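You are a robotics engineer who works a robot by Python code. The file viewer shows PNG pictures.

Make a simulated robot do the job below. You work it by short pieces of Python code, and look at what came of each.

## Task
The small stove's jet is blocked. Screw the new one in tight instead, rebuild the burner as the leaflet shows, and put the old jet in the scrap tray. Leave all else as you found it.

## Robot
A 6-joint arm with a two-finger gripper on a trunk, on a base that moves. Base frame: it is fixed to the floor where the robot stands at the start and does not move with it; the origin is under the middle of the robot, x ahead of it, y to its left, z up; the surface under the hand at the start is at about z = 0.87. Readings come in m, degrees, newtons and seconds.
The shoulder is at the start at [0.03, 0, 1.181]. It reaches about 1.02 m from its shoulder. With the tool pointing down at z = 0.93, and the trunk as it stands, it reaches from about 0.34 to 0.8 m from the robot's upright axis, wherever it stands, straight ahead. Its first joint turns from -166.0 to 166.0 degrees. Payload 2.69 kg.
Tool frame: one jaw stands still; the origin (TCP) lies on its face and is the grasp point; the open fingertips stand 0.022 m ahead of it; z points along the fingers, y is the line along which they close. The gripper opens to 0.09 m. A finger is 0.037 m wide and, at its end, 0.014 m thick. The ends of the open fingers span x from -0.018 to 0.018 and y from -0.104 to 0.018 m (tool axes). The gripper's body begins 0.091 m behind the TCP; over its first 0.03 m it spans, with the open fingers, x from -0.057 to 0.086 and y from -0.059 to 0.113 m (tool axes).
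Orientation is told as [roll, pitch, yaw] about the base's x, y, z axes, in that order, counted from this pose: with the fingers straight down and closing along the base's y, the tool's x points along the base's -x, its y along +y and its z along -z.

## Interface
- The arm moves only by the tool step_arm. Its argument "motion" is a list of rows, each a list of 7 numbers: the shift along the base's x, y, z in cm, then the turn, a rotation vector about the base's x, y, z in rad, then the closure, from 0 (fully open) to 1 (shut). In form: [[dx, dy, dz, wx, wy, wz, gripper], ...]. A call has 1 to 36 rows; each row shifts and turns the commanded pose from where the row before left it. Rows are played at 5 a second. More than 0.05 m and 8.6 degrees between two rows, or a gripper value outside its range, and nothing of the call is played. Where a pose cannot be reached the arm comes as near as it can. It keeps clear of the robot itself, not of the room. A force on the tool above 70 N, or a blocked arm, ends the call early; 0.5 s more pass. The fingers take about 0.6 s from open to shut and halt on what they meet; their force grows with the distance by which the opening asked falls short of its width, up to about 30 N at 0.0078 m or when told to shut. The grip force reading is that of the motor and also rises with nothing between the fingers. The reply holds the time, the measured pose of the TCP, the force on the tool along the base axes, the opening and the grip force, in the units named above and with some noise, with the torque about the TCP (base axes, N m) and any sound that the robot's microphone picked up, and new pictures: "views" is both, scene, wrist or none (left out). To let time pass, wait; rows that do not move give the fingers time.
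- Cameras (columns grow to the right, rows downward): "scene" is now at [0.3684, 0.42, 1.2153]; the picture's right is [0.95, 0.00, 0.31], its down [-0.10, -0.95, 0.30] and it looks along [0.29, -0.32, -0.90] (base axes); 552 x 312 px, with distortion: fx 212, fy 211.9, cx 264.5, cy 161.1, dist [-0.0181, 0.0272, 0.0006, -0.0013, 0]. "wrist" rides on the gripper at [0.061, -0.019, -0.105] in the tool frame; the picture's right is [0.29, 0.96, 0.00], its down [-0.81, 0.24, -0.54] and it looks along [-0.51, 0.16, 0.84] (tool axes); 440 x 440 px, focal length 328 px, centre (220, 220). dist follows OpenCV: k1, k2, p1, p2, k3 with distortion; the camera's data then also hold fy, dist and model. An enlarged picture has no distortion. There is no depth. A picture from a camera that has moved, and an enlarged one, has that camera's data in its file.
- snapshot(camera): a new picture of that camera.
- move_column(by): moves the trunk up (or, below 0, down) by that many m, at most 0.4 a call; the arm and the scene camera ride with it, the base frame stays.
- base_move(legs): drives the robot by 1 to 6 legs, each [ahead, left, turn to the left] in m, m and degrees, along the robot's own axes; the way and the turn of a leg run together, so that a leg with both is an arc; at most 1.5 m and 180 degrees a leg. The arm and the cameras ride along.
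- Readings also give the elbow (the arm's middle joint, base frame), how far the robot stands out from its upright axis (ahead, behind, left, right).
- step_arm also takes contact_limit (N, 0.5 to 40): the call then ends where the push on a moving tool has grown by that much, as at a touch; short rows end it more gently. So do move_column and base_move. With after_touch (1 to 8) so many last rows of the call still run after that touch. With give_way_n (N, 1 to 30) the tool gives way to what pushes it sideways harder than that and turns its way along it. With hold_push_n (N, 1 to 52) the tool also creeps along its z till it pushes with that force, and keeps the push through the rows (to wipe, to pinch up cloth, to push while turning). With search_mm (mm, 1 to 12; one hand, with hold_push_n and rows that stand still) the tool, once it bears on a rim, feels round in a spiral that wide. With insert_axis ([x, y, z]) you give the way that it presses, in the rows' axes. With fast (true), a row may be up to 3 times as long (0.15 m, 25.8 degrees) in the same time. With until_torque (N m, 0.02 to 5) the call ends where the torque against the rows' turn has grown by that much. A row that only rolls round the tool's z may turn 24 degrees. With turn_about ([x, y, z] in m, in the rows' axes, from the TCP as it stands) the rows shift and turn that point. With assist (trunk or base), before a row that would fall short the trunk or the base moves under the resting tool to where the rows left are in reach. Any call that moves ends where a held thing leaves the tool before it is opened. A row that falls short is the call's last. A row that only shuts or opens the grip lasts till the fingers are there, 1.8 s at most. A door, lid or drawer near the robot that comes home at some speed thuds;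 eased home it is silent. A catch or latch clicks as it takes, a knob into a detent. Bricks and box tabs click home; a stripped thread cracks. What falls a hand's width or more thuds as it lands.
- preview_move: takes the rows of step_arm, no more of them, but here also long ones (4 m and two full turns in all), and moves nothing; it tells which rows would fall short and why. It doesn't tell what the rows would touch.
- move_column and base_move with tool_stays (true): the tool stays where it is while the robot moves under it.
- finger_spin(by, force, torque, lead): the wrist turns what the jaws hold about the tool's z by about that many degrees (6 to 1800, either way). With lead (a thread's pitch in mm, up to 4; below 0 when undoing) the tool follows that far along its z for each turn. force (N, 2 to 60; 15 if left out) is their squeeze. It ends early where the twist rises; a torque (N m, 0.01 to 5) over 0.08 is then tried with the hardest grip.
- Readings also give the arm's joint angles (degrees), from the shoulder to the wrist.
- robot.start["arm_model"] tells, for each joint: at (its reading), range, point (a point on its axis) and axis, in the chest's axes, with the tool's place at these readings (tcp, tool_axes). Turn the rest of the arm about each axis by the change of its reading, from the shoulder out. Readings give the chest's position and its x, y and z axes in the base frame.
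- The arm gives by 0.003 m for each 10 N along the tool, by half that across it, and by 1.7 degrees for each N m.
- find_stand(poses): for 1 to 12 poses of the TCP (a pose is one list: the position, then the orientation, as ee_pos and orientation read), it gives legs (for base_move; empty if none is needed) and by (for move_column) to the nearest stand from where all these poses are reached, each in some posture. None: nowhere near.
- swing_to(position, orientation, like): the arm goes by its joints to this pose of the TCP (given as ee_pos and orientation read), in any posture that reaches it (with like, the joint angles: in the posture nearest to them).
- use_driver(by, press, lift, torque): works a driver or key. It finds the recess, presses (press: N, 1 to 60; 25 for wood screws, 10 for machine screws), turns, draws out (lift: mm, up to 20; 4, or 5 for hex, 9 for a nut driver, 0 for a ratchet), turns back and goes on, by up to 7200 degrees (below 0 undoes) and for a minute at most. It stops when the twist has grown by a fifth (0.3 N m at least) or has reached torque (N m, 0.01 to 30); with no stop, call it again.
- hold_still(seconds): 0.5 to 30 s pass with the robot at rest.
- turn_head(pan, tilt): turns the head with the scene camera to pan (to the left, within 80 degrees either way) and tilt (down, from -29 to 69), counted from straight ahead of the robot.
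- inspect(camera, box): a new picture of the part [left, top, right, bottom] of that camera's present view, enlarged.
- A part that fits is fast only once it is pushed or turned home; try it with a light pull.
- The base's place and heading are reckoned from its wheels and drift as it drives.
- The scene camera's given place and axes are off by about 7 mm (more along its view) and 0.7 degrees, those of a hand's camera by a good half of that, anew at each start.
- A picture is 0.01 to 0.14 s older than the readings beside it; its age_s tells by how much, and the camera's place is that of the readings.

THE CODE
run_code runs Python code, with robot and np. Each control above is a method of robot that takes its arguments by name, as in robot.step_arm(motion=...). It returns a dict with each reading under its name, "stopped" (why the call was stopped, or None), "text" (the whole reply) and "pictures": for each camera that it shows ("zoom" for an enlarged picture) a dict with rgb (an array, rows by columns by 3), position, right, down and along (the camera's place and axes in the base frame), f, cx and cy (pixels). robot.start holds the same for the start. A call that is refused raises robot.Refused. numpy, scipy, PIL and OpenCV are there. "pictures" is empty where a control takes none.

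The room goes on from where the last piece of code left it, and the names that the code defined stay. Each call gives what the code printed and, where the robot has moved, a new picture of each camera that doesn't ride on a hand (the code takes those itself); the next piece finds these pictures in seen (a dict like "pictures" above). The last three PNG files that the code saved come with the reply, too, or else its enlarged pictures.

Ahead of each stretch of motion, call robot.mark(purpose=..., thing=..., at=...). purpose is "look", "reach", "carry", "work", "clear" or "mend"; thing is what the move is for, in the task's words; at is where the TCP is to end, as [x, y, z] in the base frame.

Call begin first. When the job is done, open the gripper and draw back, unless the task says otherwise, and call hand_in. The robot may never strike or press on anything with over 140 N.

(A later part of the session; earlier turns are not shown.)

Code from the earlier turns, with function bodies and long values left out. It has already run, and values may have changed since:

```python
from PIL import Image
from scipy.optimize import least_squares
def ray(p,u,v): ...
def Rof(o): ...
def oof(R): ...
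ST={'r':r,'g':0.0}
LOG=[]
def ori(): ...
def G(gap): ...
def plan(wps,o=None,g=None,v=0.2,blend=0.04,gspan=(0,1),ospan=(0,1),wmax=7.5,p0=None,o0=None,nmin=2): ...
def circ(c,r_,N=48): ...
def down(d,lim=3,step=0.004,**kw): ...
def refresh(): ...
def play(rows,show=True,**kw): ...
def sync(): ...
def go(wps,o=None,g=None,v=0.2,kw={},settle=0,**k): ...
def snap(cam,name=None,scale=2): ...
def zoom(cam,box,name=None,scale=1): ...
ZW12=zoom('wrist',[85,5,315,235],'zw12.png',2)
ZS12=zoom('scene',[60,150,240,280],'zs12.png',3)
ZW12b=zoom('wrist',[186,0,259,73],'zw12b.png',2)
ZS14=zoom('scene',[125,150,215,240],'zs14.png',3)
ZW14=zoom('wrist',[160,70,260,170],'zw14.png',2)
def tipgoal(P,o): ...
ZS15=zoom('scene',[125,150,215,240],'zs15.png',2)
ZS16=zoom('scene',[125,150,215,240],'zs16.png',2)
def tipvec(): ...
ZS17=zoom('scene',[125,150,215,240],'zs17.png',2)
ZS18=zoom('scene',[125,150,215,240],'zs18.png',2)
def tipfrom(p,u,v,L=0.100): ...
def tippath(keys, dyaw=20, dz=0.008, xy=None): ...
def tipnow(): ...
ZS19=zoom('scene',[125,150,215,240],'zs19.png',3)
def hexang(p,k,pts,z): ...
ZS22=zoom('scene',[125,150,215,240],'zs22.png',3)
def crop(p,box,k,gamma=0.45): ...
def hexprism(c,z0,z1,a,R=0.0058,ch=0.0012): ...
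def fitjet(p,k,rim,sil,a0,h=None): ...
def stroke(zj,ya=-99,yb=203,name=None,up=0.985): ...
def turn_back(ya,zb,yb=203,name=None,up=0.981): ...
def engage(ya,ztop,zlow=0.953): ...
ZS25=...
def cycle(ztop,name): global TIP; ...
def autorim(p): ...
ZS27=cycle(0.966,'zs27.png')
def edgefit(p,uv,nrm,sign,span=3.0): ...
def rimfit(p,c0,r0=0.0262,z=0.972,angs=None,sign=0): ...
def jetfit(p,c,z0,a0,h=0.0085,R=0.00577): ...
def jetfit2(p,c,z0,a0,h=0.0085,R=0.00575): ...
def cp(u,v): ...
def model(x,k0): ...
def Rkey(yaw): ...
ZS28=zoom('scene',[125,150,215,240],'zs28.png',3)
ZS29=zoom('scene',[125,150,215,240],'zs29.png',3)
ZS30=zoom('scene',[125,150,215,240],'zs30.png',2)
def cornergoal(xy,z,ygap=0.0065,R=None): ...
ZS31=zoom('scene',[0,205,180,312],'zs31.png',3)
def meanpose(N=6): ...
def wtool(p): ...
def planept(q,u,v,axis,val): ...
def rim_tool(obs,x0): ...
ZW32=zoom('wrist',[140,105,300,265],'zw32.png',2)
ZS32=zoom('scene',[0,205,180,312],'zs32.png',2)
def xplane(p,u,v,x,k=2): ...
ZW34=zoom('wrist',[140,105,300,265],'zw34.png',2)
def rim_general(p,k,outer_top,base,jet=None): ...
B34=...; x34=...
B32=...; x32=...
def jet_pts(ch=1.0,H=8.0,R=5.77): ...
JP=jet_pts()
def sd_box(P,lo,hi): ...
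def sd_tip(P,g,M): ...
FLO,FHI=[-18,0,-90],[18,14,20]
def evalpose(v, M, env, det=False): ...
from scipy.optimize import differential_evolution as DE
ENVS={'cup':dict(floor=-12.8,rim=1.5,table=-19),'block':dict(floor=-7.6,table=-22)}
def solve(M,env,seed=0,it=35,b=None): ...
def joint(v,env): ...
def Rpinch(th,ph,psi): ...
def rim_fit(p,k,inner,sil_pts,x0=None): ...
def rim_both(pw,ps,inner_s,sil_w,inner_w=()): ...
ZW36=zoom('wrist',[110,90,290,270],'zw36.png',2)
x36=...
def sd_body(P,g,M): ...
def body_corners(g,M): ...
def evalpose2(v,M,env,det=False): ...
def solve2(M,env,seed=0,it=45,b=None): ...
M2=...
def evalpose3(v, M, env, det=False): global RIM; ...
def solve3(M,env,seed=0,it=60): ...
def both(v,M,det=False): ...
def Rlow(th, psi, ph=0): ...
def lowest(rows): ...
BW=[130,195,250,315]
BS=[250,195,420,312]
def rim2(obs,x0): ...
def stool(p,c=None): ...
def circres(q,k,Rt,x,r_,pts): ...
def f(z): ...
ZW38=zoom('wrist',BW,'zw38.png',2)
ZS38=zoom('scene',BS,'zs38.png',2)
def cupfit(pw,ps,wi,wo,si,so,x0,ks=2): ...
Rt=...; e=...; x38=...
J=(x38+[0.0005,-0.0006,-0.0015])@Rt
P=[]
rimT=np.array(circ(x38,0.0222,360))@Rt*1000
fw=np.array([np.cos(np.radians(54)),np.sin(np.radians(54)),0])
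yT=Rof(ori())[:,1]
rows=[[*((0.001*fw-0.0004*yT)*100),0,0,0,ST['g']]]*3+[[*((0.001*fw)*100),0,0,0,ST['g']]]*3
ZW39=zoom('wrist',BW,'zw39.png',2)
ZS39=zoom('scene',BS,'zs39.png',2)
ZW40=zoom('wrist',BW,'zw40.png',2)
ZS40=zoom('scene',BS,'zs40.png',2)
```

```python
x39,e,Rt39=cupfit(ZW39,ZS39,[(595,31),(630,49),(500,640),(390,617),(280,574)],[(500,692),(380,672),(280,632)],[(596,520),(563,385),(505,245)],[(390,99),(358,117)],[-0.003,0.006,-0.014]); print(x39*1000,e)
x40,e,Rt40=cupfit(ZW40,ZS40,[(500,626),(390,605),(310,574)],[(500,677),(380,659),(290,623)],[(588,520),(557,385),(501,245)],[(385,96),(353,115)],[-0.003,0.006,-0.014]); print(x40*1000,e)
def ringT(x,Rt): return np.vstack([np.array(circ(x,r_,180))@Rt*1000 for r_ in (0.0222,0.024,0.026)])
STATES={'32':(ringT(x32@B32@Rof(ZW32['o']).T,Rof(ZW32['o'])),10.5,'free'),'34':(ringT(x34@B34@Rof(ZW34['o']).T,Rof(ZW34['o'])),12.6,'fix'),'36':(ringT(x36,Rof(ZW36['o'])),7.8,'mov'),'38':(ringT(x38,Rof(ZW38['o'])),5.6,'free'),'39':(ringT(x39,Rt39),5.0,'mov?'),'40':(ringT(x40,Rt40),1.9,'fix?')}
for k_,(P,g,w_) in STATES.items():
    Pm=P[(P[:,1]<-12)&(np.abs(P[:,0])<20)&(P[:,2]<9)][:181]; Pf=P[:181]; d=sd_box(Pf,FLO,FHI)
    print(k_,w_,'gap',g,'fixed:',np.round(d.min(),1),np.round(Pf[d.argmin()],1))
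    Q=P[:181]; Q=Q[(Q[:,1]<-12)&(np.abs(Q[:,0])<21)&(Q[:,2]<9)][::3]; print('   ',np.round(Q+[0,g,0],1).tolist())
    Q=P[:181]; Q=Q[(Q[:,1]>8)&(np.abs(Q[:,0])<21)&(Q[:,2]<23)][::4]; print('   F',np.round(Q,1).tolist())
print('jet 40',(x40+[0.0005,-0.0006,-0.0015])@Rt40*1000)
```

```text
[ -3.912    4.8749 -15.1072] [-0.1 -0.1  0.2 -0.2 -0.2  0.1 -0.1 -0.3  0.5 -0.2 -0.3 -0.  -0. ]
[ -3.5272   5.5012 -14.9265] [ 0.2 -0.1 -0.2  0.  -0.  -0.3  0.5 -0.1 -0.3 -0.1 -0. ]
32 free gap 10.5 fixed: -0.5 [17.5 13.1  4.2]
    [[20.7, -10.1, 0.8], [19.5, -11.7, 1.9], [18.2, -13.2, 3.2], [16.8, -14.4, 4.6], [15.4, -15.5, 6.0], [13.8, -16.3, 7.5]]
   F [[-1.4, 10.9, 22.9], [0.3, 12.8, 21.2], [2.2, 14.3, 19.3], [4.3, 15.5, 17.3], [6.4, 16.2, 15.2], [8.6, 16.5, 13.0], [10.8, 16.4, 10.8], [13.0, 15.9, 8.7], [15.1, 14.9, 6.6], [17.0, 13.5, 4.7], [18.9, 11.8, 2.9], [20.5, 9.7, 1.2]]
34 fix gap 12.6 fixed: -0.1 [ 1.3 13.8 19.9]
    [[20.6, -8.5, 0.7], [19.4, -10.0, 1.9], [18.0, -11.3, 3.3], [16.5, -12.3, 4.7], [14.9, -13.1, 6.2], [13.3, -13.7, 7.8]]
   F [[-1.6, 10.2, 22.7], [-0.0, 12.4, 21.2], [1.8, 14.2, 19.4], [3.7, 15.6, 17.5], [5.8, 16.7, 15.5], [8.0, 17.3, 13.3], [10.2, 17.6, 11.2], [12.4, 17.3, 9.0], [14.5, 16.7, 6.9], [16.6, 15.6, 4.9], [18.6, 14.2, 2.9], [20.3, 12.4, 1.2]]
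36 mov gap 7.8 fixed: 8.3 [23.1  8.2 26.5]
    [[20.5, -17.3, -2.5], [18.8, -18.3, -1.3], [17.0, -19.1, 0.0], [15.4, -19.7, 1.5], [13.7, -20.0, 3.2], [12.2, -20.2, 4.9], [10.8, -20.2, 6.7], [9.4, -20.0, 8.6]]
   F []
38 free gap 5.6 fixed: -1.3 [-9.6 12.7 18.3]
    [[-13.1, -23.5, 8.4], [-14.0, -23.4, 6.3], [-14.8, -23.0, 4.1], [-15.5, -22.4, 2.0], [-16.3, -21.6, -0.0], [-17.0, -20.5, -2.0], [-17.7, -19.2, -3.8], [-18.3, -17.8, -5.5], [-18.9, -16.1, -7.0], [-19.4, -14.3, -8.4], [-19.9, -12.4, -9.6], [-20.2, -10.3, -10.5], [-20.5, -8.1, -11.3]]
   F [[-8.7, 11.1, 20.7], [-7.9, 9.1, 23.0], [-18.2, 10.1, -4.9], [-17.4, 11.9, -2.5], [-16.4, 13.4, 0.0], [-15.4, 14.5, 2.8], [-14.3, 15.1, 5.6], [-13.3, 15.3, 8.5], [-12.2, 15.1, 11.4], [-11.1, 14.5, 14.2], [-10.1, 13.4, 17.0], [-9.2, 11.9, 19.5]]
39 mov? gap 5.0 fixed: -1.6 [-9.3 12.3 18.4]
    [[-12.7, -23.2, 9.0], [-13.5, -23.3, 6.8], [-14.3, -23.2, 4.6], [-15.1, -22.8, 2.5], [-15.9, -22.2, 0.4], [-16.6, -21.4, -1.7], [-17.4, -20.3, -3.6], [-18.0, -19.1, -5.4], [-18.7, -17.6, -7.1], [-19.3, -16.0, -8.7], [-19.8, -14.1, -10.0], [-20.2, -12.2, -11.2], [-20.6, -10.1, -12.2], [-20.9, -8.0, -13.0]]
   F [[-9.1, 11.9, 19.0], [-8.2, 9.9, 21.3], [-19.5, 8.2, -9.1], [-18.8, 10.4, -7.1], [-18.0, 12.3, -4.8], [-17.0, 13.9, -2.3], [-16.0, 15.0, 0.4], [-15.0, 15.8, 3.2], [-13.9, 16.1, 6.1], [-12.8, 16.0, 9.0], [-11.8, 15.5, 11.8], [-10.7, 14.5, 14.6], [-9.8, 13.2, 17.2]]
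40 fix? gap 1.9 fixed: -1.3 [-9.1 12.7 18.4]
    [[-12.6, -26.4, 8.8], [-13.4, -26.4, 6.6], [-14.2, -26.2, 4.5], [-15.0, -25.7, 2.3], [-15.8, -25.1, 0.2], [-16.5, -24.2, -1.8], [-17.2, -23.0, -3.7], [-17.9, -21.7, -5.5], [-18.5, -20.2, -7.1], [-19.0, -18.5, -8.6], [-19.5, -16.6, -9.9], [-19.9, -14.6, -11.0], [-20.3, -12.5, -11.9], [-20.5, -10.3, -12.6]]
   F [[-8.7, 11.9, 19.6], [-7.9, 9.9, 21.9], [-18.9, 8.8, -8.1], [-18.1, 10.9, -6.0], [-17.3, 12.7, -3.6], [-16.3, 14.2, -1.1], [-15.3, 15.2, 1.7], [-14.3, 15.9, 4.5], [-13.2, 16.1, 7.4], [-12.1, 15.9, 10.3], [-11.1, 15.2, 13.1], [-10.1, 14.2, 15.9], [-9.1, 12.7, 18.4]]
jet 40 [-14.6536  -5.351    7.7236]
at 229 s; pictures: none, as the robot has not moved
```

```python
FLO,FHI=[-17.5,0,-90],[17.5,13.0,19.0]
FC=np.array([[x,y,19.0] for x in(-17.5,17.5) for y in(0,13)],float)
OUT=20.0
def _frame(g):
    al=np.radians(18-0.55*(g-6)); return np.array([0,np.sin(al),np.cos(al)]),np.array([0,np.cos(al),-np.sin(al)])
def sd_body(P,g,M):
    ax,nn=_frame(g); Pq=P-np.array([0,-g-OUT,M['zb']+0.25*(g-8)]); return sd_box(np.stack([Pq[...,0],Pq@nn,Pq@ax],-1),[-17.5,0,-80],[17.5,13,0])
def body_corners(g,M):
    ax,nn=_frame(g); return np.array([np.array([x,-g-OUT,M['zb']+0.25*(g-8)])+nn*t-ax*s_ for x in(-17.5,17.5) for t in(0,13) for s_ in (0,70)])
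MC=dict(z0=1.0,r=7,hw=18.5,cap=True,zb=-1)
for k_,(P,g,w_) in STATES.items(): print(k_,w_,round(sd_box(P,FLO,FHI).min(),1),round(sd_body(P,g,MC).min(),1),round(sd_tip(P,g,MC).min(),1))
for sd in (0,1,2): print('cup',solve2(MC,ENVS['cup'],seed=sd,it=50,b=[(-80,-30),(-20,30),(0,60),(-18,-5),(2,13)]))
for sd in (0,1): print('block',solve2(MC,ENVS['block'],seed=sd,it=45,b=[(-85,0),(-10,60),(0,60),(-18,5),(-3,15)]))
```

```text
32 free 0.1 3.7 2.3
34 fix 1.2 3.6 0.8
36 mov 9.4 0.1 6.3
38 free -0.4 -0.2 6.6
39 mov? -0.6 -0.1 7.5
40 fix? -0.3 0.6 8.1
cup (array([-64.9,  -0.2,  28. , -13.8,   8.1]), (np.float64(36.69150456936717), {'a': np.float64(35.2), 'g': np.float64(4.1), 'pen': np.float64(0.0), 'o': array([-13.8,  -5.8,   8.1]), 'pm': array([4.8, 0. , 0. ]), 'pf': array([-2.9,  5. , -2.6]), 'pen2': np.float64(0.06)}))
cup (array([-57. ,   1.2,  30.5, -12.2,   8.9]), (np.float64(36.924625983148886), {'a': np.float64(36.9), 'g': np.float64(3.3), 'pen': np.float64(0.0), 'o': array([-12.2,  -5.7,   8.9]), 'pm': array([ 4.8, -0. ,  0. ]), 'pf': array([-2.9,  5. , -3.5]), 'pen2': 0}))
cup (array([-62.2,  -0.3,  30.7, -13.3,   8.4]), (np.float64(35.863079238811665), {'a': np.float64(35.3), 'g': np.float64(3.9), 'pen': np.float64(0.02), 'o': array([-13.3,  -5.8,   8.4]), 'pm': array([ 4.8,  0. , -0. ]), 'pf': array([-2.9,  5. , -2.9]), 'pen2': 0}))
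block (array([-70.2,  10.4,  29. , -14.5,   2.4]), (np.float64(13.647819944249093), {'a': np.float64(13.6), 'g': np.float64(10.6), 'pen': np.float64(0.0), 'o': array([-14.5,  -5.5,   2.4]), 'pm': array([ 2.9, -5. , -1. ]), 'pf': array([-2.9,  5. , -1.3]), 'pen2': 0}))
block (array([-68.8,  12.3,  57.9, -14.1,   4.4]), (np.float64(16.0378176752795), {'a': np.float64(16.0), 'g': np.float64(8.7), 'pen': 0.0, 'o': array([-14.1,  -4.8,   4.4]), 'pm': array([ 5.4, -0.6, -1. ]), 'pf': array([-3.7,  3.7, -1.1]), 'pen2': 0}))
at 229 s; pictures: none, as the robot has not moved
```

```python
JP1=jet_pts(1.0); JP0=jet_pts(0.2)
def robust(v,det=False):
    global JP
    out=[]
    for P in (JP1,JP0):
        JP=P; out.append(evalpose3(np.r_[v[:5],0,v[5]],MC,dict(ENVS['cup'],rmax=0.7),True))
    JP=JP1
    return out if det else 0.5*(out[0][0]+out[1][0])
for sd in (0,1):
    s_=DE(robust,[(-72,-45),(-8,12),(0,60),(-16,-9),(5,11),(-0.7,0.7)],popsize=8,maxiter=45,seed=sd,polish=False,tol=0); print(np.round(s_.x,1),*robust(s_.x,True),sep='\n   ')
for hx in (0,15,30,45):
    s_=DE(lambda u:robust(np.r_[u[0],u[1],hx,u[2:]]),[(-72,-45),(-8,12),(-16,-9),(5,11),(-0.7,0.7)],popsize=7,maxiter=25,seed=0,polish=False,tol=0); print(hx,np.round(s_.x,1),round(s_.fun,1))
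```

```text
[-62.2  -1.7  25.5 -13.7   8.    0.7]
   (np.float64(36.19649876359063), {'a': np.float64(36.2), 'g': np.float64(3.9), 'pen': 0.0, 'o': array([-13.7,  -5.9,   8. ]), 'pm': array([ 4.6, -0.3, -0. ]), 'pf': array([-2.9,  5. , -2.9]), 'pen2': 0, 'pen3': np.float64(0.0)})
   (np.float64(34.54126453514169), {'a': np.float64(34.5), 'g': np.float64(5.1), 'pen': 0.0, 'o': array([-13.7,  -5.9,   8. ]), 'pm': array([ 5.1, -0.9, -0.1]), 'pf': array([-2.9,  5. , -2.3]), 'pen2': 0, 'pen3': np.float64(0.0)})
[-58.   -1.2  31.7 -12.6   8.6   0.6]
   (np.float64(35.8884892988844), {'a': np.float64(35.9), 'g': np.float64(3.9), 'pen': 0.0, 'o': array([-12.6,  -5.9,   8.6]), 'pm': array([4.8, 0. , 0. ]), 'pf': array([-2.9,  5. , -3.2]), 'pen2': 0, 'pen3': np.float64(0.0)})
   (np.float64(33.395864391999076), {'a': np.float64(33.4), 'g': np.float64(5.5), 'pen': 0.0, 'o': array([-12.6,  -5.9,   8.6]), 'pm': array([ 5.5, -0.2, -0. ]), 'pf': array([-2.9,  5. , -3. ]), 'pen2': 0, 'pen3': np.float64(0.0)})
0 [-62.9  -3.  -13.4   7.7   0.5] 33.6
15 [-57.9  -1.5 -12.7   8.1   0.7] 38.1
30 [-62.   -1.8 -13.3   8.5   0.4] 35.1
45 [-59.4  -2.6 -12.8   7.9   0.7] 36.1
at 229 s; pictures: none, as the robot has not moved
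```

```python
Jw=ST['cmd']+Rt40@((x40+[0.0003,-0.0003,-0.0015])@Rt40)   # jet top in the frame of the commands
R61=Rlow(61,54.5,-2.5); OJ61=np.array([-0.0130,-0.0056,0.0082]); tgt=Jw-R61@OJ61
c0=ST['cmd']
rows=plan([c0+[0,0,0.005],tgt+[0,0,0.005]],o=oof(R61),g=G(0.0062),ospan=(0.3,1),gspan=(0.3,0.8),v=0.012,blend=0.002,p0=c0,o0=oof(ST['cmdR']),wmax=3)
print(len(rows),tgt-c0)
play(rows+[[0,0,0,0,0,0,rows[-1][6]]],show=False)
r=down(0.007,lim=3,step=0.0015); print(refresh())
ZW41=zoom('wrist',BW,'zw41.png',2); ZS41=zoom('scene',BS,'zs41.png',2)
```

```text
6 [ 0.0014  0.0009 -0.0013]
t: 232.4 | ee_pos: [0.417, 0.3465, 0.9831] | orientation: [-5.3, 60.8, -130.0] | wrist_force: [0.2, 0.3, 0.4] | wrist_torque: [0.0, 0.0, 0.0] | finger_gap: 0.0054 | finger_force: 0.1 | joint angles: [-32.9, 38.0, 0.0, 142.2, 157.1, 61.2, 2.7] | stopped: stopped in row 5: the force on the tool changed by as much as was asked; the commanded pose now lies on the row's line, as far along as the tool got
   > joints allow a turn about the tool's z of: [170.0, -170.0]
   > stopped in row 5: the force on the tool changed by as much as was asked; the commanded pose now lies on the row's line, as far along as the tool got
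(array([0.4152, 0.3455, 0.9851]), array([  -5.333 ,   60.6748, -130.072 ]))
at 232 s; pictures: scene, zw41.png, zs41.png
```

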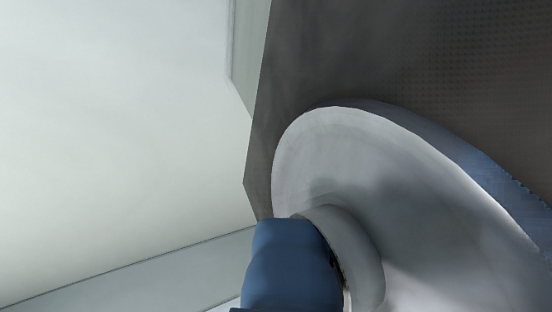

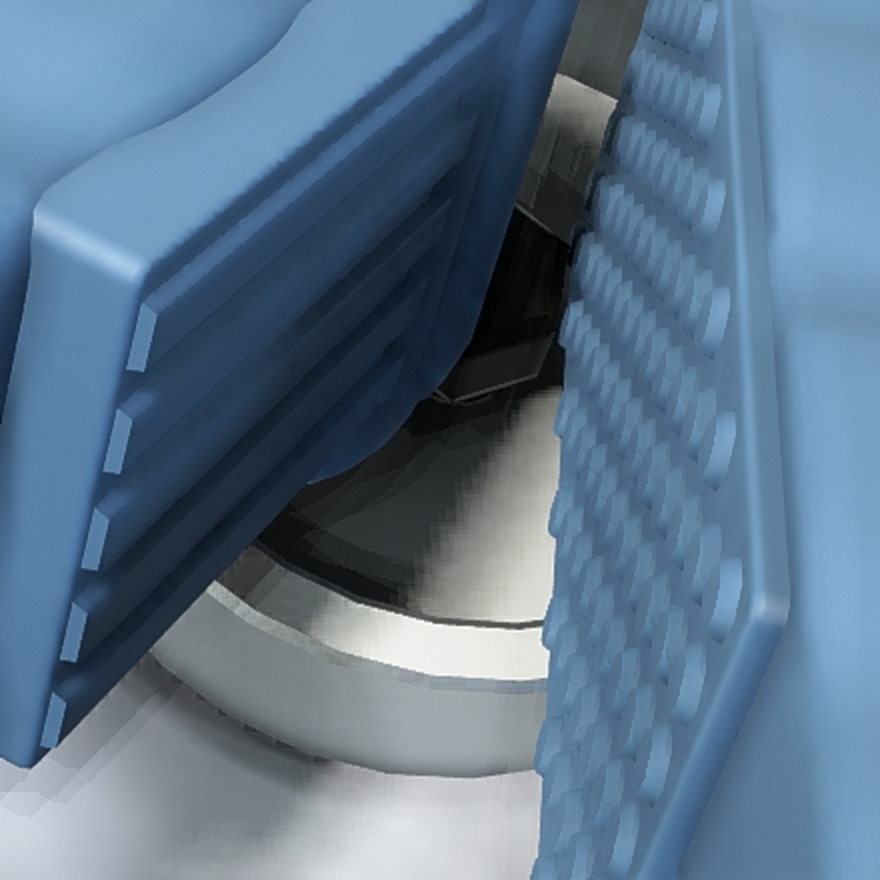

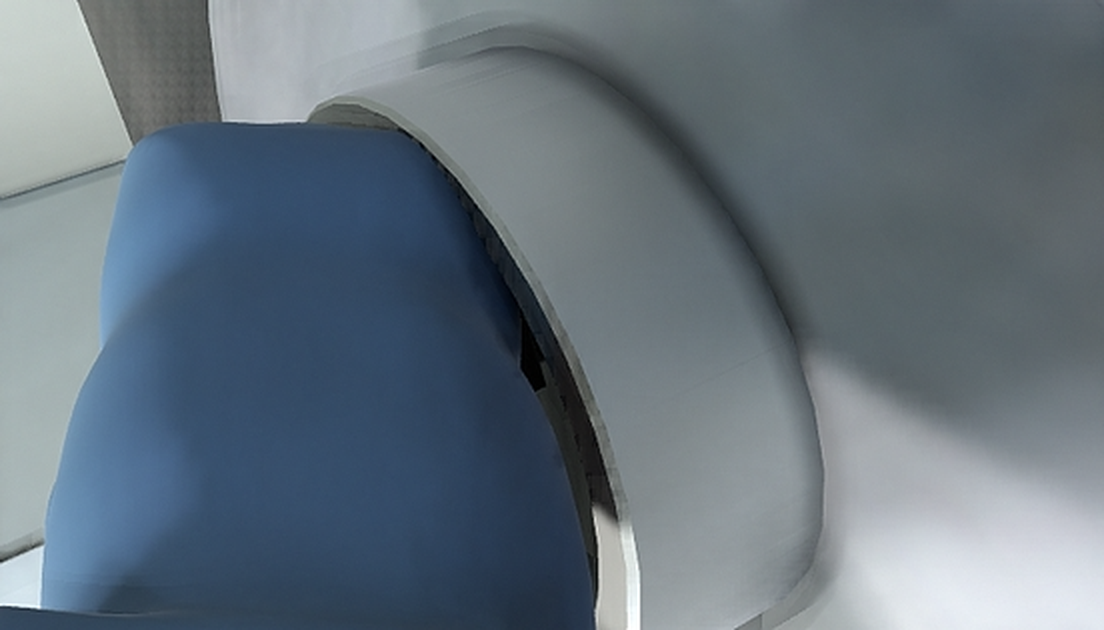

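```python
x41,e,Rt41=cupfit(ZW41,ZS41,[(500,626),(390,609),(290,574)],[(500,681),(380,664),(280,625)],[(590,520),(550,385),(480,235)],[(340,103),(315,113)],[-0.003,0.006,-0.014]); print(x41*1000,e,'jet',(x41+[0,0,-0.0015])@Rt41*1000)
P=ringT(x41,Rt41); print(sd_box(P,FLO,FHI).min(),sd_body(P,5.4,MC).min())
r=play([[0,0,0,0,0,0,G(0.0015)]])
ZW42=zoom('wrist',BW,'zw42.png',2); ZS42=zoom('scene',BS,'zs42.png',2)
```

```text
[ -5.0427   4.4624 -12.9758] [ 0.2 -0.1  0.1  0.2 -0.1 -0.3 -0.3 -0.5  0.7 -0.  -0.4] jet [-12.5382  -6.0298   7.831 ]
-1.025292746401366 -0.09171844908210591
t: 233.0 | ee_pos: [0.4167, 0.346, 0.9827] | orientation: [-5.3, 60.8, -130.0] | wrist_force: [-0.1, 0.6, -0.1] | wrist_torque: [0.0, 0.0, -0.03] | finger_gap: 0.0002 | finger_force: 21.1 | joint angles: [-32.9, 38.1, 0.0, 142.3, 157.1, 61.2, 2.7]
   > mean force: [-0.35, -0.1, 0.04]
   > joints allow a turn about the tool's z of: [170.0, -170.0]
at 233 s; pictures: scene, zw42.png, zs42.png
```

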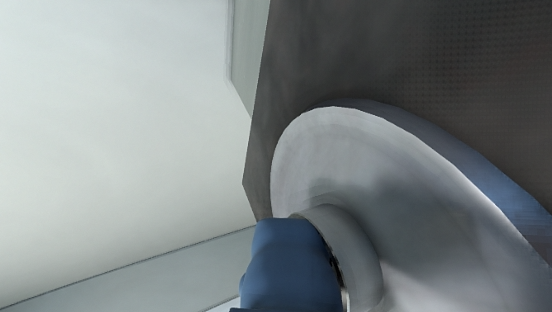

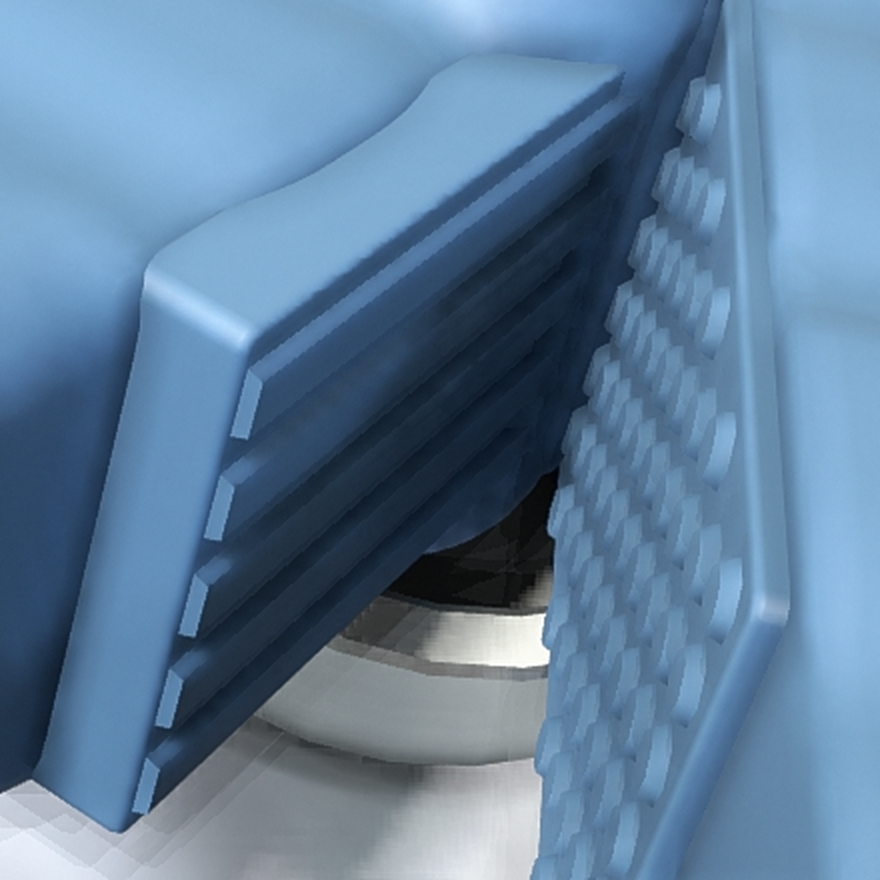

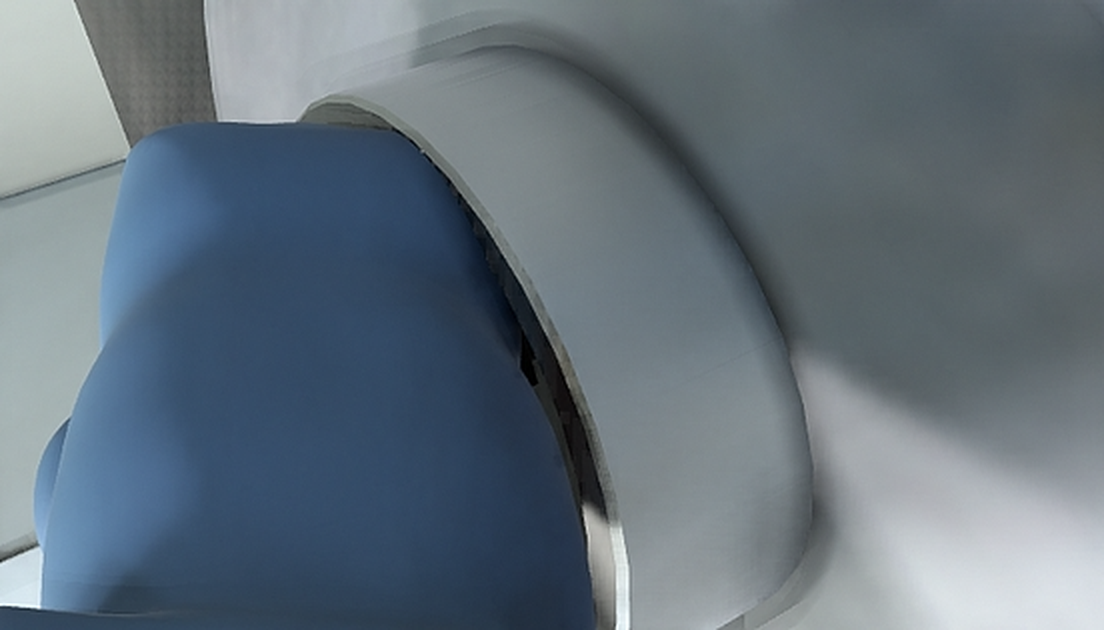

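```python
go([ST['cmd']+[0,0,0.011]],v=0.03,settle=1)
ZW43=zoom('wrist',BW,'zw43.png',2); ZS43=zoom('scene',BS,'zs43.png',3)
```

```text
t: 234.0 | ee_pos: [0.4174, 0.3475, 0.9954] | orientation: [-5.3, 60.6, -130.2] | wrist_force: [0.1, -0.2, -0.2] | wrist_torque: [-0.01, 0.0, -0.02] | finger_gap: 0.0002 | finger_force: 21.7 | joint angles: [-33.0, 36.0, 0.0, 142.5, 156.8, 59.5, 3.6]
   > joints allow a turn about the tool's z of: [160.0, -170.0]
  cmd [0.417  0.3465 0.9941] cam pose [0.4165 0.3463 0.995 ] [  -5.27     60.6083 -130.0944]
at 234 s; pictures: scene, zw43.png, zs43.png
```

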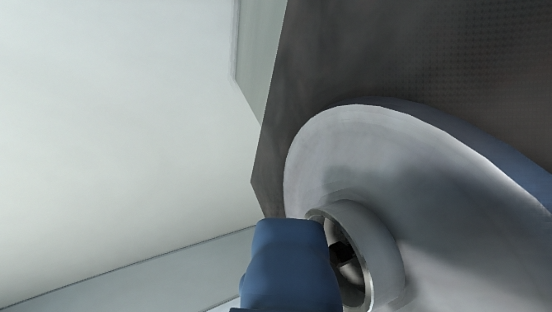

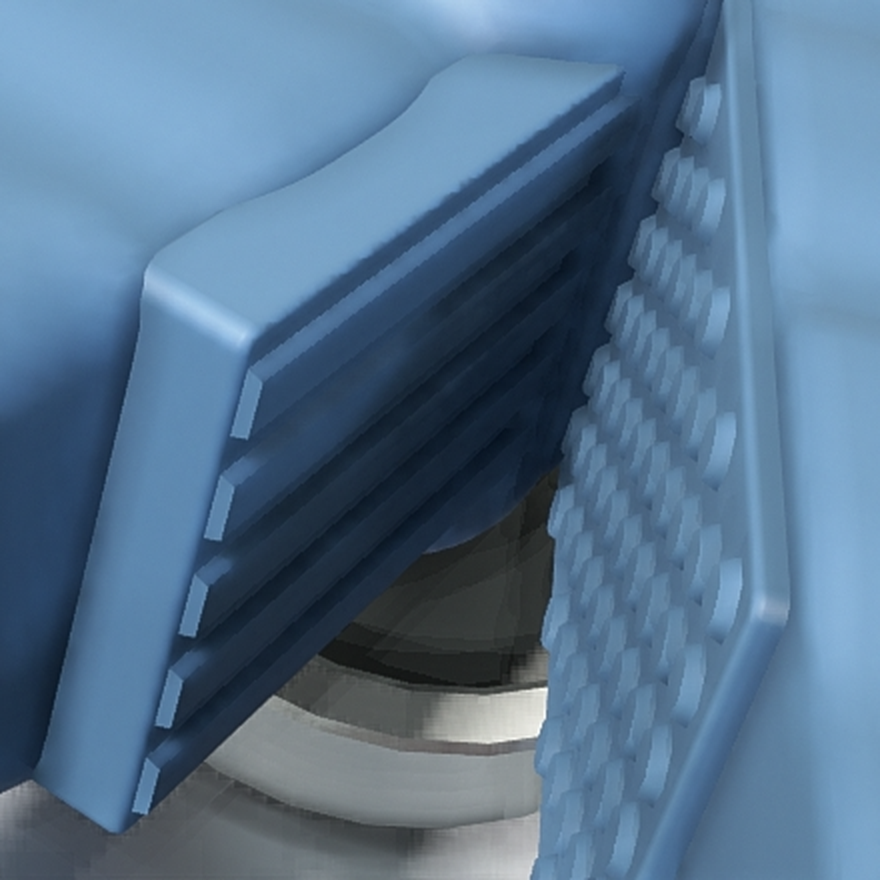

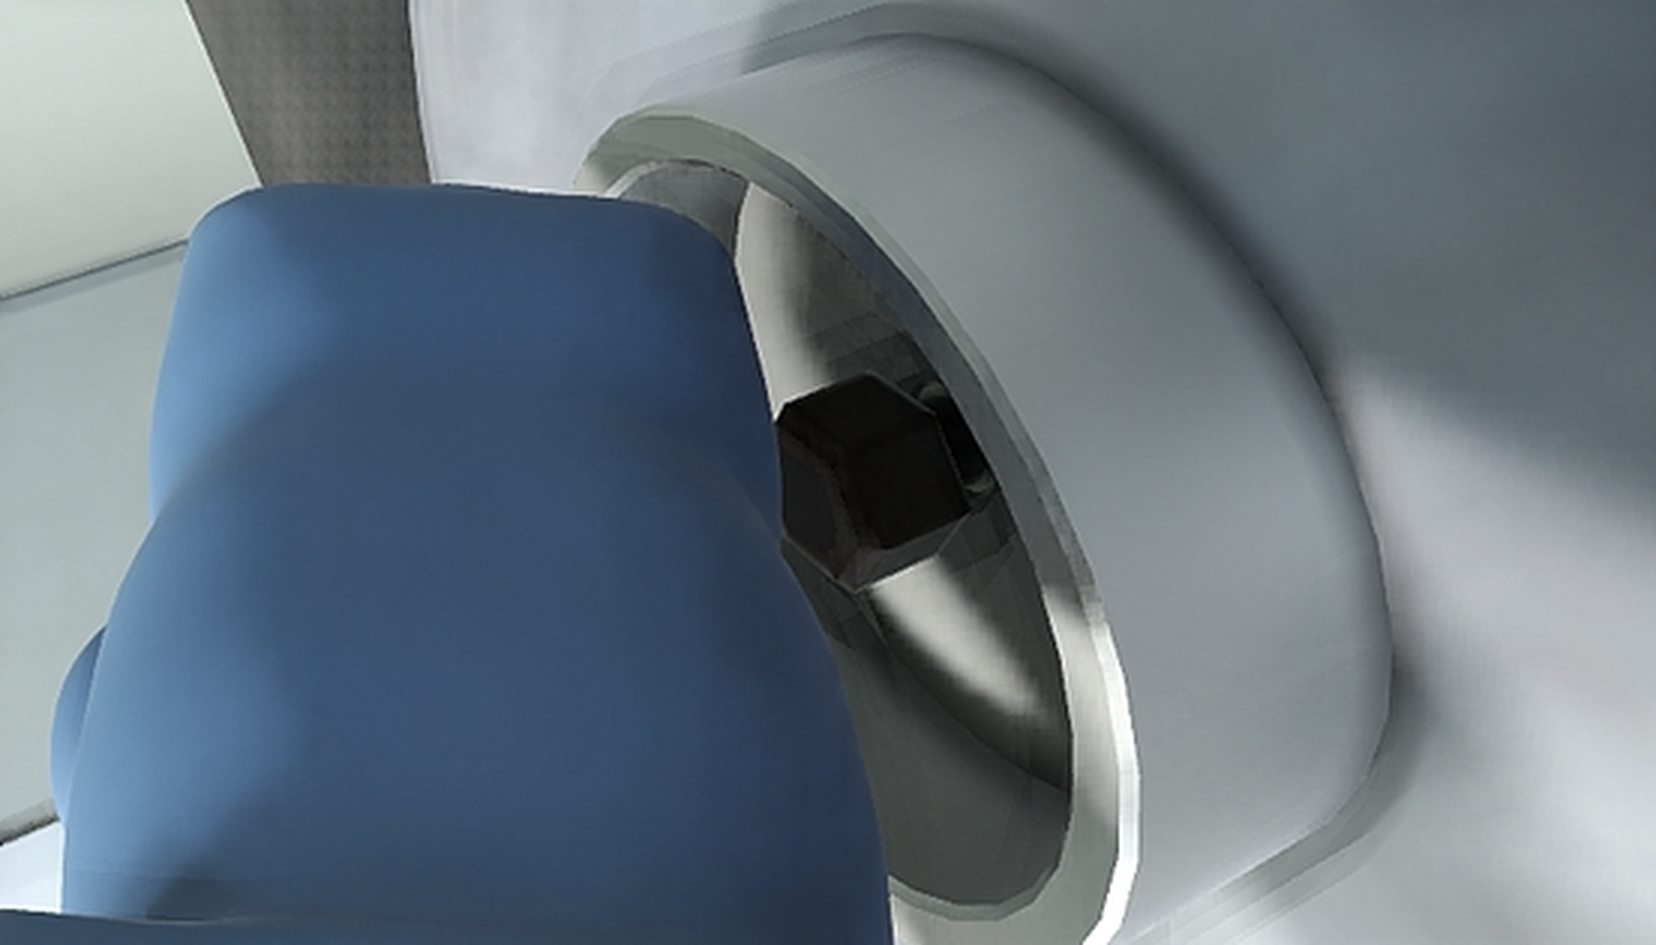

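```python
import inspect as _i
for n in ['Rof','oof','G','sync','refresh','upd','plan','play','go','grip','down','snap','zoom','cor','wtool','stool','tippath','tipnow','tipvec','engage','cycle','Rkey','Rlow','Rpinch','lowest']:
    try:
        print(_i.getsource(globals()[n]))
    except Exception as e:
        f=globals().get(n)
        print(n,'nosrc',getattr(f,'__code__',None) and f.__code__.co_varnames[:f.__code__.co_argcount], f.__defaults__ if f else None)
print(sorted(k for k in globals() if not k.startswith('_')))
a=snap('scene','s_now',2); b=snap('wrist','w_now',2)
```

```text
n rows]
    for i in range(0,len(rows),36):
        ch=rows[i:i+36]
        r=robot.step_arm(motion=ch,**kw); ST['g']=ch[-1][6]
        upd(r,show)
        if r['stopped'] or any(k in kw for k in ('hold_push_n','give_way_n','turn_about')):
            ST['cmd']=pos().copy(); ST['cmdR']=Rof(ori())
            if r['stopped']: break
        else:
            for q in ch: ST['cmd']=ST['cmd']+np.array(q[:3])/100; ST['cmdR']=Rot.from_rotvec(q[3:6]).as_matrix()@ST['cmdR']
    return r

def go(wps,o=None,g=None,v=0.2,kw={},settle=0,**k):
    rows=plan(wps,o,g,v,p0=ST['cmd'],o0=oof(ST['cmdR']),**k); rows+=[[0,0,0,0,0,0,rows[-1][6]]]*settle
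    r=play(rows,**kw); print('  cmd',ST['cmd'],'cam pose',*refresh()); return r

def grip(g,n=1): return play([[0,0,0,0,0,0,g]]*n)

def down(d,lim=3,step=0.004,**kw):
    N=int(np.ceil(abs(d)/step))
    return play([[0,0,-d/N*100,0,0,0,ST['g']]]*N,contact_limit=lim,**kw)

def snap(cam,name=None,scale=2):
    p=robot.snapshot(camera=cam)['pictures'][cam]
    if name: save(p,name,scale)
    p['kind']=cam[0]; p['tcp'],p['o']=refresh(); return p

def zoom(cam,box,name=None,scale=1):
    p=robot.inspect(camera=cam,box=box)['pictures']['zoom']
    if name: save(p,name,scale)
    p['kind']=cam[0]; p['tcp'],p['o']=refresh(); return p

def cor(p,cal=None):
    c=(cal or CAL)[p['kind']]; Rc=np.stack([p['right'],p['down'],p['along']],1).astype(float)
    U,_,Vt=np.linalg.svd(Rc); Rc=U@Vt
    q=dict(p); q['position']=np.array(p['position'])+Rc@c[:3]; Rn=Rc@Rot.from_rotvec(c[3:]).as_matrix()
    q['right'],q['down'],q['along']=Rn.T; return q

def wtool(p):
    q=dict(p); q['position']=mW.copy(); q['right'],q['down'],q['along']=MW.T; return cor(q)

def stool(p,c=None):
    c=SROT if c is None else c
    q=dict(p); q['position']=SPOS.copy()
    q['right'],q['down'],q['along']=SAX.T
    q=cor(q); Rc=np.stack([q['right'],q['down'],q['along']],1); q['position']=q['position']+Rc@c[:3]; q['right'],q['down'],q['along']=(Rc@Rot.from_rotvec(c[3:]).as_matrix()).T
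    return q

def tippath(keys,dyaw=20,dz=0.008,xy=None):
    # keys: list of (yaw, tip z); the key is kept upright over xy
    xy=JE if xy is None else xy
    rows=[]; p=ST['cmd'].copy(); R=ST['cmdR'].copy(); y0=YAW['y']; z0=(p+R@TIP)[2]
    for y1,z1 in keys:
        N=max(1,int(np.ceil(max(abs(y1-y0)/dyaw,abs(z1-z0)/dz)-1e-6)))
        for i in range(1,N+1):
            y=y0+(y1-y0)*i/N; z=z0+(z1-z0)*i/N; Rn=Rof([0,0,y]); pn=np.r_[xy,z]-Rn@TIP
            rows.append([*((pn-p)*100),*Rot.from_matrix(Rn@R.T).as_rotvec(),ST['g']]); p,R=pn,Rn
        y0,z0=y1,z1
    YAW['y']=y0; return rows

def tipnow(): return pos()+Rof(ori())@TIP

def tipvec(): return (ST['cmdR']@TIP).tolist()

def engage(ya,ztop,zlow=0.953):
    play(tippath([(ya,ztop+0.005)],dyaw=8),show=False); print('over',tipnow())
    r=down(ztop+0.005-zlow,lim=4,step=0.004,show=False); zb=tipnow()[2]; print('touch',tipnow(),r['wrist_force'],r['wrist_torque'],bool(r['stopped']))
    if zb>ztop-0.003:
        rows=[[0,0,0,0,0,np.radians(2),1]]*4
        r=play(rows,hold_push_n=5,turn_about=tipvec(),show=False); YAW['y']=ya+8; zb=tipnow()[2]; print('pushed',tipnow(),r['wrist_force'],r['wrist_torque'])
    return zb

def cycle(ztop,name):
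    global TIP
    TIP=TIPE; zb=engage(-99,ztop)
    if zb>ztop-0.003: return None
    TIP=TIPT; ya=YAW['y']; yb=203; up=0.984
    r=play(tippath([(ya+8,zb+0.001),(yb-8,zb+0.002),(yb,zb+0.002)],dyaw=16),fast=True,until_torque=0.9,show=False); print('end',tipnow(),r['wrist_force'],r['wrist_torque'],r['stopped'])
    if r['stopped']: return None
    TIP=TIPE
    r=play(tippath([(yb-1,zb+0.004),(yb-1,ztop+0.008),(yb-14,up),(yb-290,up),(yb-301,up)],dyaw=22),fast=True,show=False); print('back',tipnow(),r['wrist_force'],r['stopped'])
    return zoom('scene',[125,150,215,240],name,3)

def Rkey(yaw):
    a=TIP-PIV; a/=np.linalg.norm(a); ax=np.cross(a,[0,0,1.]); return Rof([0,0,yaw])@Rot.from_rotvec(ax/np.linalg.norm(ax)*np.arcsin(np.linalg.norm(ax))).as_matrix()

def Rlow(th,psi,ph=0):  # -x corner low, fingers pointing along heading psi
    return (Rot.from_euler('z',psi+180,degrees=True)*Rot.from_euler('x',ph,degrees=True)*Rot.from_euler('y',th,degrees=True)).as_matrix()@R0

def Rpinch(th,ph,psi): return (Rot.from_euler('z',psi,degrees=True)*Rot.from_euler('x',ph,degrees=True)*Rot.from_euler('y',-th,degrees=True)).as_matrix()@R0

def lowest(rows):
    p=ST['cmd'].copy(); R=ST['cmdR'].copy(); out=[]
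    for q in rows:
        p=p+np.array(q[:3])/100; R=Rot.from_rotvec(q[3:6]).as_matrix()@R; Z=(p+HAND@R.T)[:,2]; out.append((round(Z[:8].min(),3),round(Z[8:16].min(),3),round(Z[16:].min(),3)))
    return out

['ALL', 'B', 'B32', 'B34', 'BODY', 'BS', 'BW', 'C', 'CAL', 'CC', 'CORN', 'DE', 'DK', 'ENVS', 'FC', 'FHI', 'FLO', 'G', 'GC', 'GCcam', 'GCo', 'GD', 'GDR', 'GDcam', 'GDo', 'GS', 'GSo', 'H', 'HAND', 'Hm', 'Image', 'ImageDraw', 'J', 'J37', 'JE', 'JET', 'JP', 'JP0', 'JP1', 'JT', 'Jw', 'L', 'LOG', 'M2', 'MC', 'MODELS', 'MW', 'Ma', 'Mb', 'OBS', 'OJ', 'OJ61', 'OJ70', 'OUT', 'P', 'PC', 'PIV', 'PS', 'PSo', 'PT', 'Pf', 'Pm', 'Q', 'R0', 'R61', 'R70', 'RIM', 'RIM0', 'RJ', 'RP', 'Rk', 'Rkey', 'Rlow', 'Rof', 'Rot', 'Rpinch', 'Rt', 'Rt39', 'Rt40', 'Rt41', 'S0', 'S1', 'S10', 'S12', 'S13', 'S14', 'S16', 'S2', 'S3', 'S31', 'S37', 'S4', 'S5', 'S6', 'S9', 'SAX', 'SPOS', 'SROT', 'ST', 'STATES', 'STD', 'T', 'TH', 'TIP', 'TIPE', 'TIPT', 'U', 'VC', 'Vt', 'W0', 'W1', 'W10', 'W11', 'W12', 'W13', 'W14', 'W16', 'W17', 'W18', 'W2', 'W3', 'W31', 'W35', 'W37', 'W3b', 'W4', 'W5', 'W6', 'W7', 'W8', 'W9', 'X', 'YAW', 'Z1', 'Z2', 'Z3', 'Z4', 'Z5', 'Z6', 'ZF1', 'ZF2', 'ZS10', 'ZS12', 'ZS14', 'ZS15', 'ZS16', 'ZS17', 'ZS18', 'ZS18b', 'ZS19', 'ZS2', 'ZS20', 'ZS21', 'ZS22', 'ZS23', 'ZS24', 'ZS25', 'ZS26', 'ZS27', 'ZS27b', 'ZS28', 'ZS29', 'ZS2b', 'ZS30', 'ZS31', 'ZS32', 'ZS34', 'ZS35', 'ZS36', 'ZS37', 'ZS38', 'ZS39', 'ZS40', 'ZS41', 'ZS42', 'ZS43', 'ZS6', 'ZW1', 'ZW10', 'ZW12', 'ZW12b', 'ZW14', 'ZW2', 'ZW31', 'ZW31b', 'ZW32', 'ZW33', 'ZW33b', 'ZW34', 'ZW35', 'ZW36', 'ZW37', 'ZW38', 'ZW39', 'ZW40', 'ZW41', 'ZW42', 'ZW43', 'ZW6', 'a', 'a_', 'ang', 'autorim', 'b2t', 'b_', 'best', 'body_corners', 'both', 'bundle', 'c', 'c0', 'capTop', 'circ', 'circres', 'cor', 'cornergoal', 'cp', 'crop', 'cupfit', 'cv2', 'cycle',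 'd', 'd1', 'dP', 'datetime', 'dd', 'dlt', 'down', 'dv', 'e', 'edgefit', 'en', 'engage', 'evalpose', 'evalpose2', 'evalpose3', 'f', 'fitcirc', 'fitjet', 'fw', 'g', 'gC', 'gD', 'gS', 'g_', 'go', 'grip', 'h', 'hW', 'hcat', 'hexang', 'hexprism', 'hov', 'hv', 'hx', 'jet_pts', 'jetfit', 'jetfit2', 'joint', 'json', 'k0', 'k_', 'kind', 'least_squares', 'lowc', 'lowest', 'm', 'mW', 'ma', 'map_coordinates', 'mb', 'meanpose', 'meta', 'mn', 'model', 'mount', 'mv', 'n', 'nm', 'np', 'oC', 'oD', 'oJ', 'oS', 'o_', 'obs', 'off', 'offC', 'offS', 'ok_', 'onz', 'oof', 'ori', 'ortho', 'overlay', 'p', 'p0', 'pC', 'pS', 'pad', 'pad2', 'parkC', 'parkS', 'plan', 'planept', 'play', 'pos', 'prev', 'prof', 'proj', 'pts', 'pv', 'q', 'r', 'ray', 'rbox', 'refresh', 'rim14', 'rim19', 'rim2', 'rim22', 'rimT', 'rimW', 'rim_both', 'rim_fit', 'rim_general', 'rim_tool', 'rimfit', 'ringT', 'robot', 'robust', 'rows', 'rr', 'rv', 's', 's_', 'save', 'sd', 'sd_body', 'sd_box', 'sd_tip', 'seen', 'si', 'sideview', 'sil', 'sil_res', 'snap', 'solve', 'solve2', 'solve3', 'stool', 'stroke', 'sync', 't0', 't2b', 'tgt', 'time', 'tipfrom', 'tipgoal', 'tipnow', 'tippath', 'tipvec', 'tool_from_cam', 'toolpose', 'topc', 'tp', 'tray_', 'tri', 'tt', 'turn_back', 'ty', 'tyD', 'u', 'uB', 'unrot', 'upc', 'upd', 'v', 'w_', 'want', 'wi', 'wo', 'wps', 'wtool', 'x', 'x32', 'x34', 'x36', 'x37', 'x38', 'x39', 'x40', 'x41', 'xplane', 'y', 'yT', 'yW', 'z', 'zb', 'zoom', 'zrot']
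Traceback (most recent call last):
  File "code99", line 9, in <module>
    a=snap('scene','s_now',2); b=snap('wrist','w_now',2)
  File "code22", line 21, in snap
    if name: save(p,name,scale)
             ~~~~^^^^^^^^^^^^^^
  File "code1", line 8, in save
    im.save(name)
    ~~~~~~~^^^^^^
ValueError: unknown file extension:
at 234 s; pictures: none, as the robot has not moved
```

```python
a=snap('scene','s_now.png',2); b=snap('wrist','w_now.png',2)
```

```text
at 234 s; pictures: s_now.png, w_now.png
```

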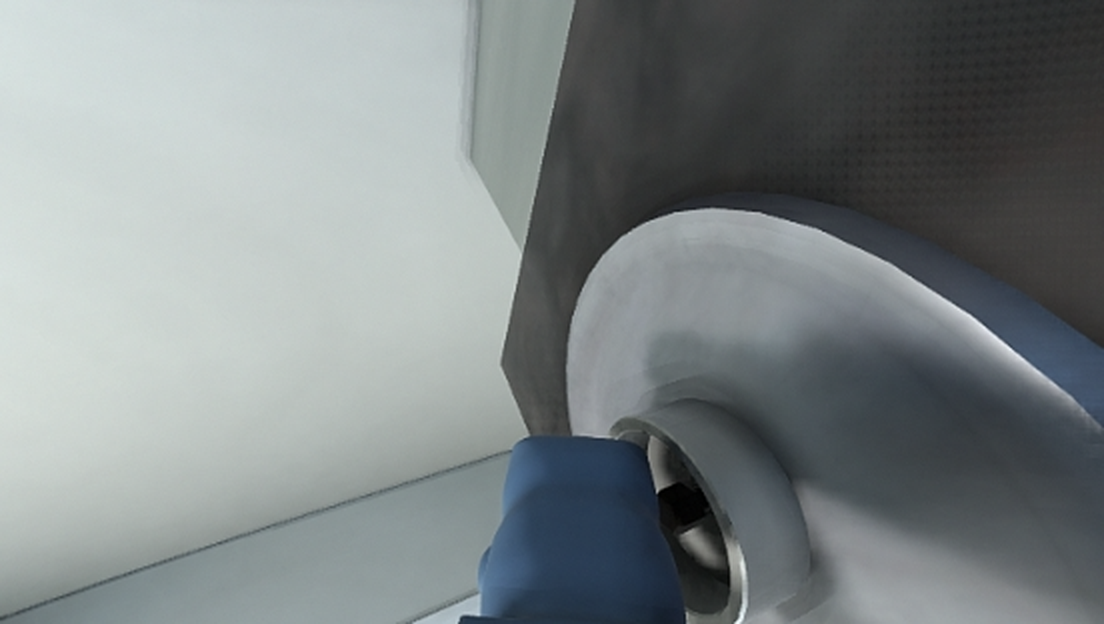

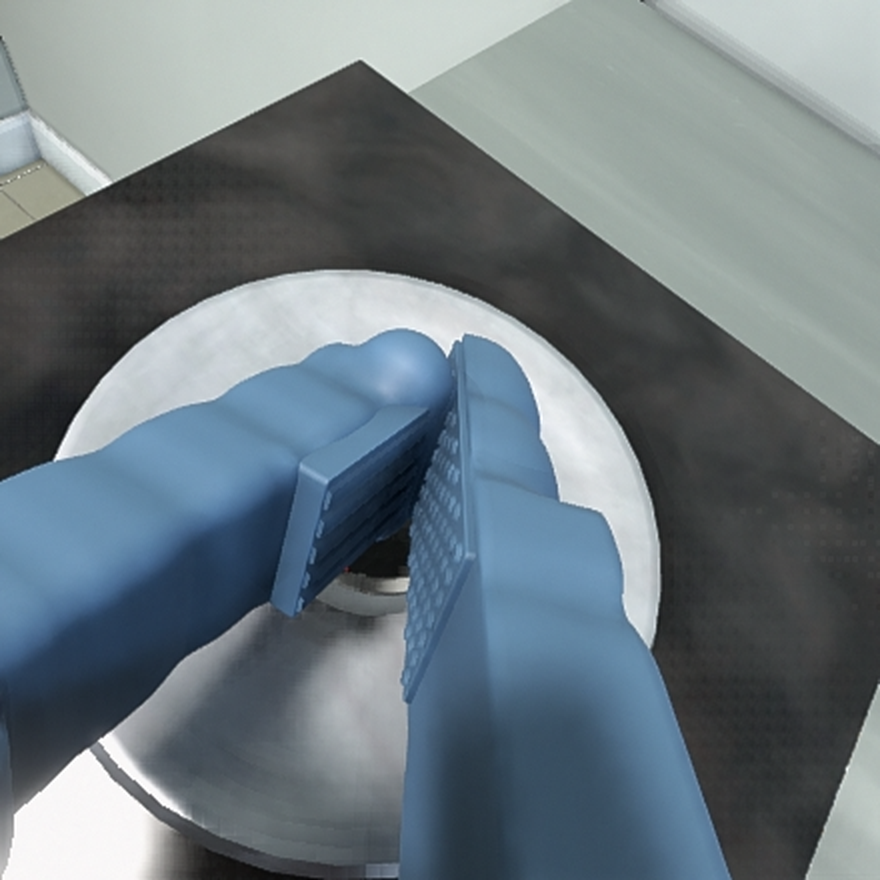

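```python
def sheet(ps,name,h=400,cols=3):
    ims=[Image.fromarray(np.asarray(p['rgb']).astype(np.uint8)) for p in ps]
    ims=[im.resize((int(im.width*h/im.height),h),Image.LANCZOS) for im in ims]
    w=max(im.width for im in ims); rows=(len(ims)+cols-1)//cols
    S=Image.new('RGB',(w*cols,h*rows))
    for i,im in enumerate(ims): S.paste(im,((i%cols)*w,(i//cols)*h))
    S.save(name)
sheet([ZS14,ZS15,ZS16,ZS17,ZS18,ZS19,ZS22,ZS25,ZS27],'sheet1.png',h=420)
sheet([ZS28,ZS29,ZS30,ZS31,ZS32,ZS12,ZW12,ZW12b,ZW14],'sheet2.png',h=420)
print(len(LOG))
for i,l in enumerate(LOG):
    ls=l.split('\n'); d={x.split(':')[0]:x for x in ls}
    if 55<i<125: print(i,[x.split(':',1)[1] for x in ls if x.startswith(('t:','ee_pos','orientation','wrist_force','wrist_torque'))])
```

```text
74
56 [' 204.7', ' [0.4084, 0.3533, 0.9883]', ' [0.5, -44.6, 53.6]', ' [-1.0, 0.3, 0.4]', ' [-0.02, 0.01, -0.02]']
57 [' 205.4', ' [0.4089, 0.3529, 0.986]', ' [0.6, -44.6, 53.6]', ' [0.2, 0.0, 0.9]', ' [0.0, 0.02, -0.01]']
58 [' 206.2', ' [0.4064, 0.3533, 0.9881]', ' [0.6, -44.6, 53.6]', ' [-0.3, -1.0, 1.0]', ' [-0.04, -0.03, 0.0]']
59 [' 207.5', ' [0.41, 0.3553, 0.9872]', ' [0.5, -44.6, 53.6]', ' [-0.1, -0.4, 0.6]', ' [0.02, -0.03, -0.04]']
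60 [' 212.2', ' [0.4186, 0.3527, 0.9996]', ' [44.2, -41.6, 21.2]', ' [0.1, -0.2, 0.2]', ' [0.02, 0.03, -0.01]']
61 [' 212.9', ' [0.4193, 0.3525, 0.9973]', ' [44.3, -41.6, 21.2]', ' [-0.8, 2.4, 3.6]', ' [0.04, 0.01, -0.03]']
62 [' 213.9', ' [0.4198, 0.3525, 0.9977]', ' [44.2, -41.6, 21.2]', ' [0.2, 0.6, 1.9]', ' [0.03, -0.02, -0.01]']
63 [' 216.1', ' [0.4213, 0.3492, 1.0172]', ' [44.2, -41.5, 21.3]', ' [0.4, -0.6, 0.0]', ' [0.04, 0.0, 0.0]']
64 [' 217.3', ' [0.4215, 0.3494, 1.0173]', ' [44.2, -41.5, 21.3]', ' [0.1, -0.2, 1.1]', ' [0.02, -0.03, 0.0]']
65 [' 223.2', ' [0.417, 0.3469, 1.001]', ' [0.6, 69.8, -125.5]', ' [-0.6, 1.1, 0.2]', ' [-0.02, 0.01, 0.0]']
66 [' 224.3', ' [0.4152, 0.3454, 0.9958]', ' [0.6, 69.6, -125.4]', ' [0.3, -0.1, 0.0]', ' [-0.02, 0.01, 0.0]']
67 [' 225.8', ' [0.4161, 0.3445, 0.9848]', ' [0.5, 69.6, -125.4]', ' [0.9, -0.6, 0.3]', ' [0.01, 0.0, 0.01]']
68 [' 227.1', ' [0.4159, 0.3472, 0.9859]', ' [0.5, 69.6, -125.4]', ' [0.1, -0.2, 2.0]', ' [0.02, 0.03, 0.01]']
69 [' 228.8', ' [0.4153, 0.3471, 0.9854]', ' [0.3, 69.9, -125.9]', ' [-0.2, -0.7, 1.1]', ' [-0.03, 0.03, 0.01]']
70 [' 230.7', ' [0.4171, 0.3466, 0.9904]', ' [-5.2, 60.9, -130.0]', ' [-0.8, -0.2, 0.1]', ' [0.05, 0.01, 0.01]']
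71 [' 232.4', ' [0.417, 0.3465, 0.9831]', ' [-5.3, 60.8, -130.0]', ' [0.2, 0.3, 0.4]', ' [0.0, 0.0, 0.0]']
72 [' 233.0', ' [0.4167, 0.346, 0.9827]', ' [-5.3, 60.8, -130.0]', ' [-0.1, 0.6, -0.1]', ' [0.0, 0.0, -0.03]']
73 [' 234.0', ' [0.4174, 0.3475, 0.9954]', ' [-5.3, 60.6, -130.2]', ' [0.1, -0.2, -0.2]', ' [-0.01, 0.0, -0.02]']
at 234 s; pictures: none, as the robot has not moved
```

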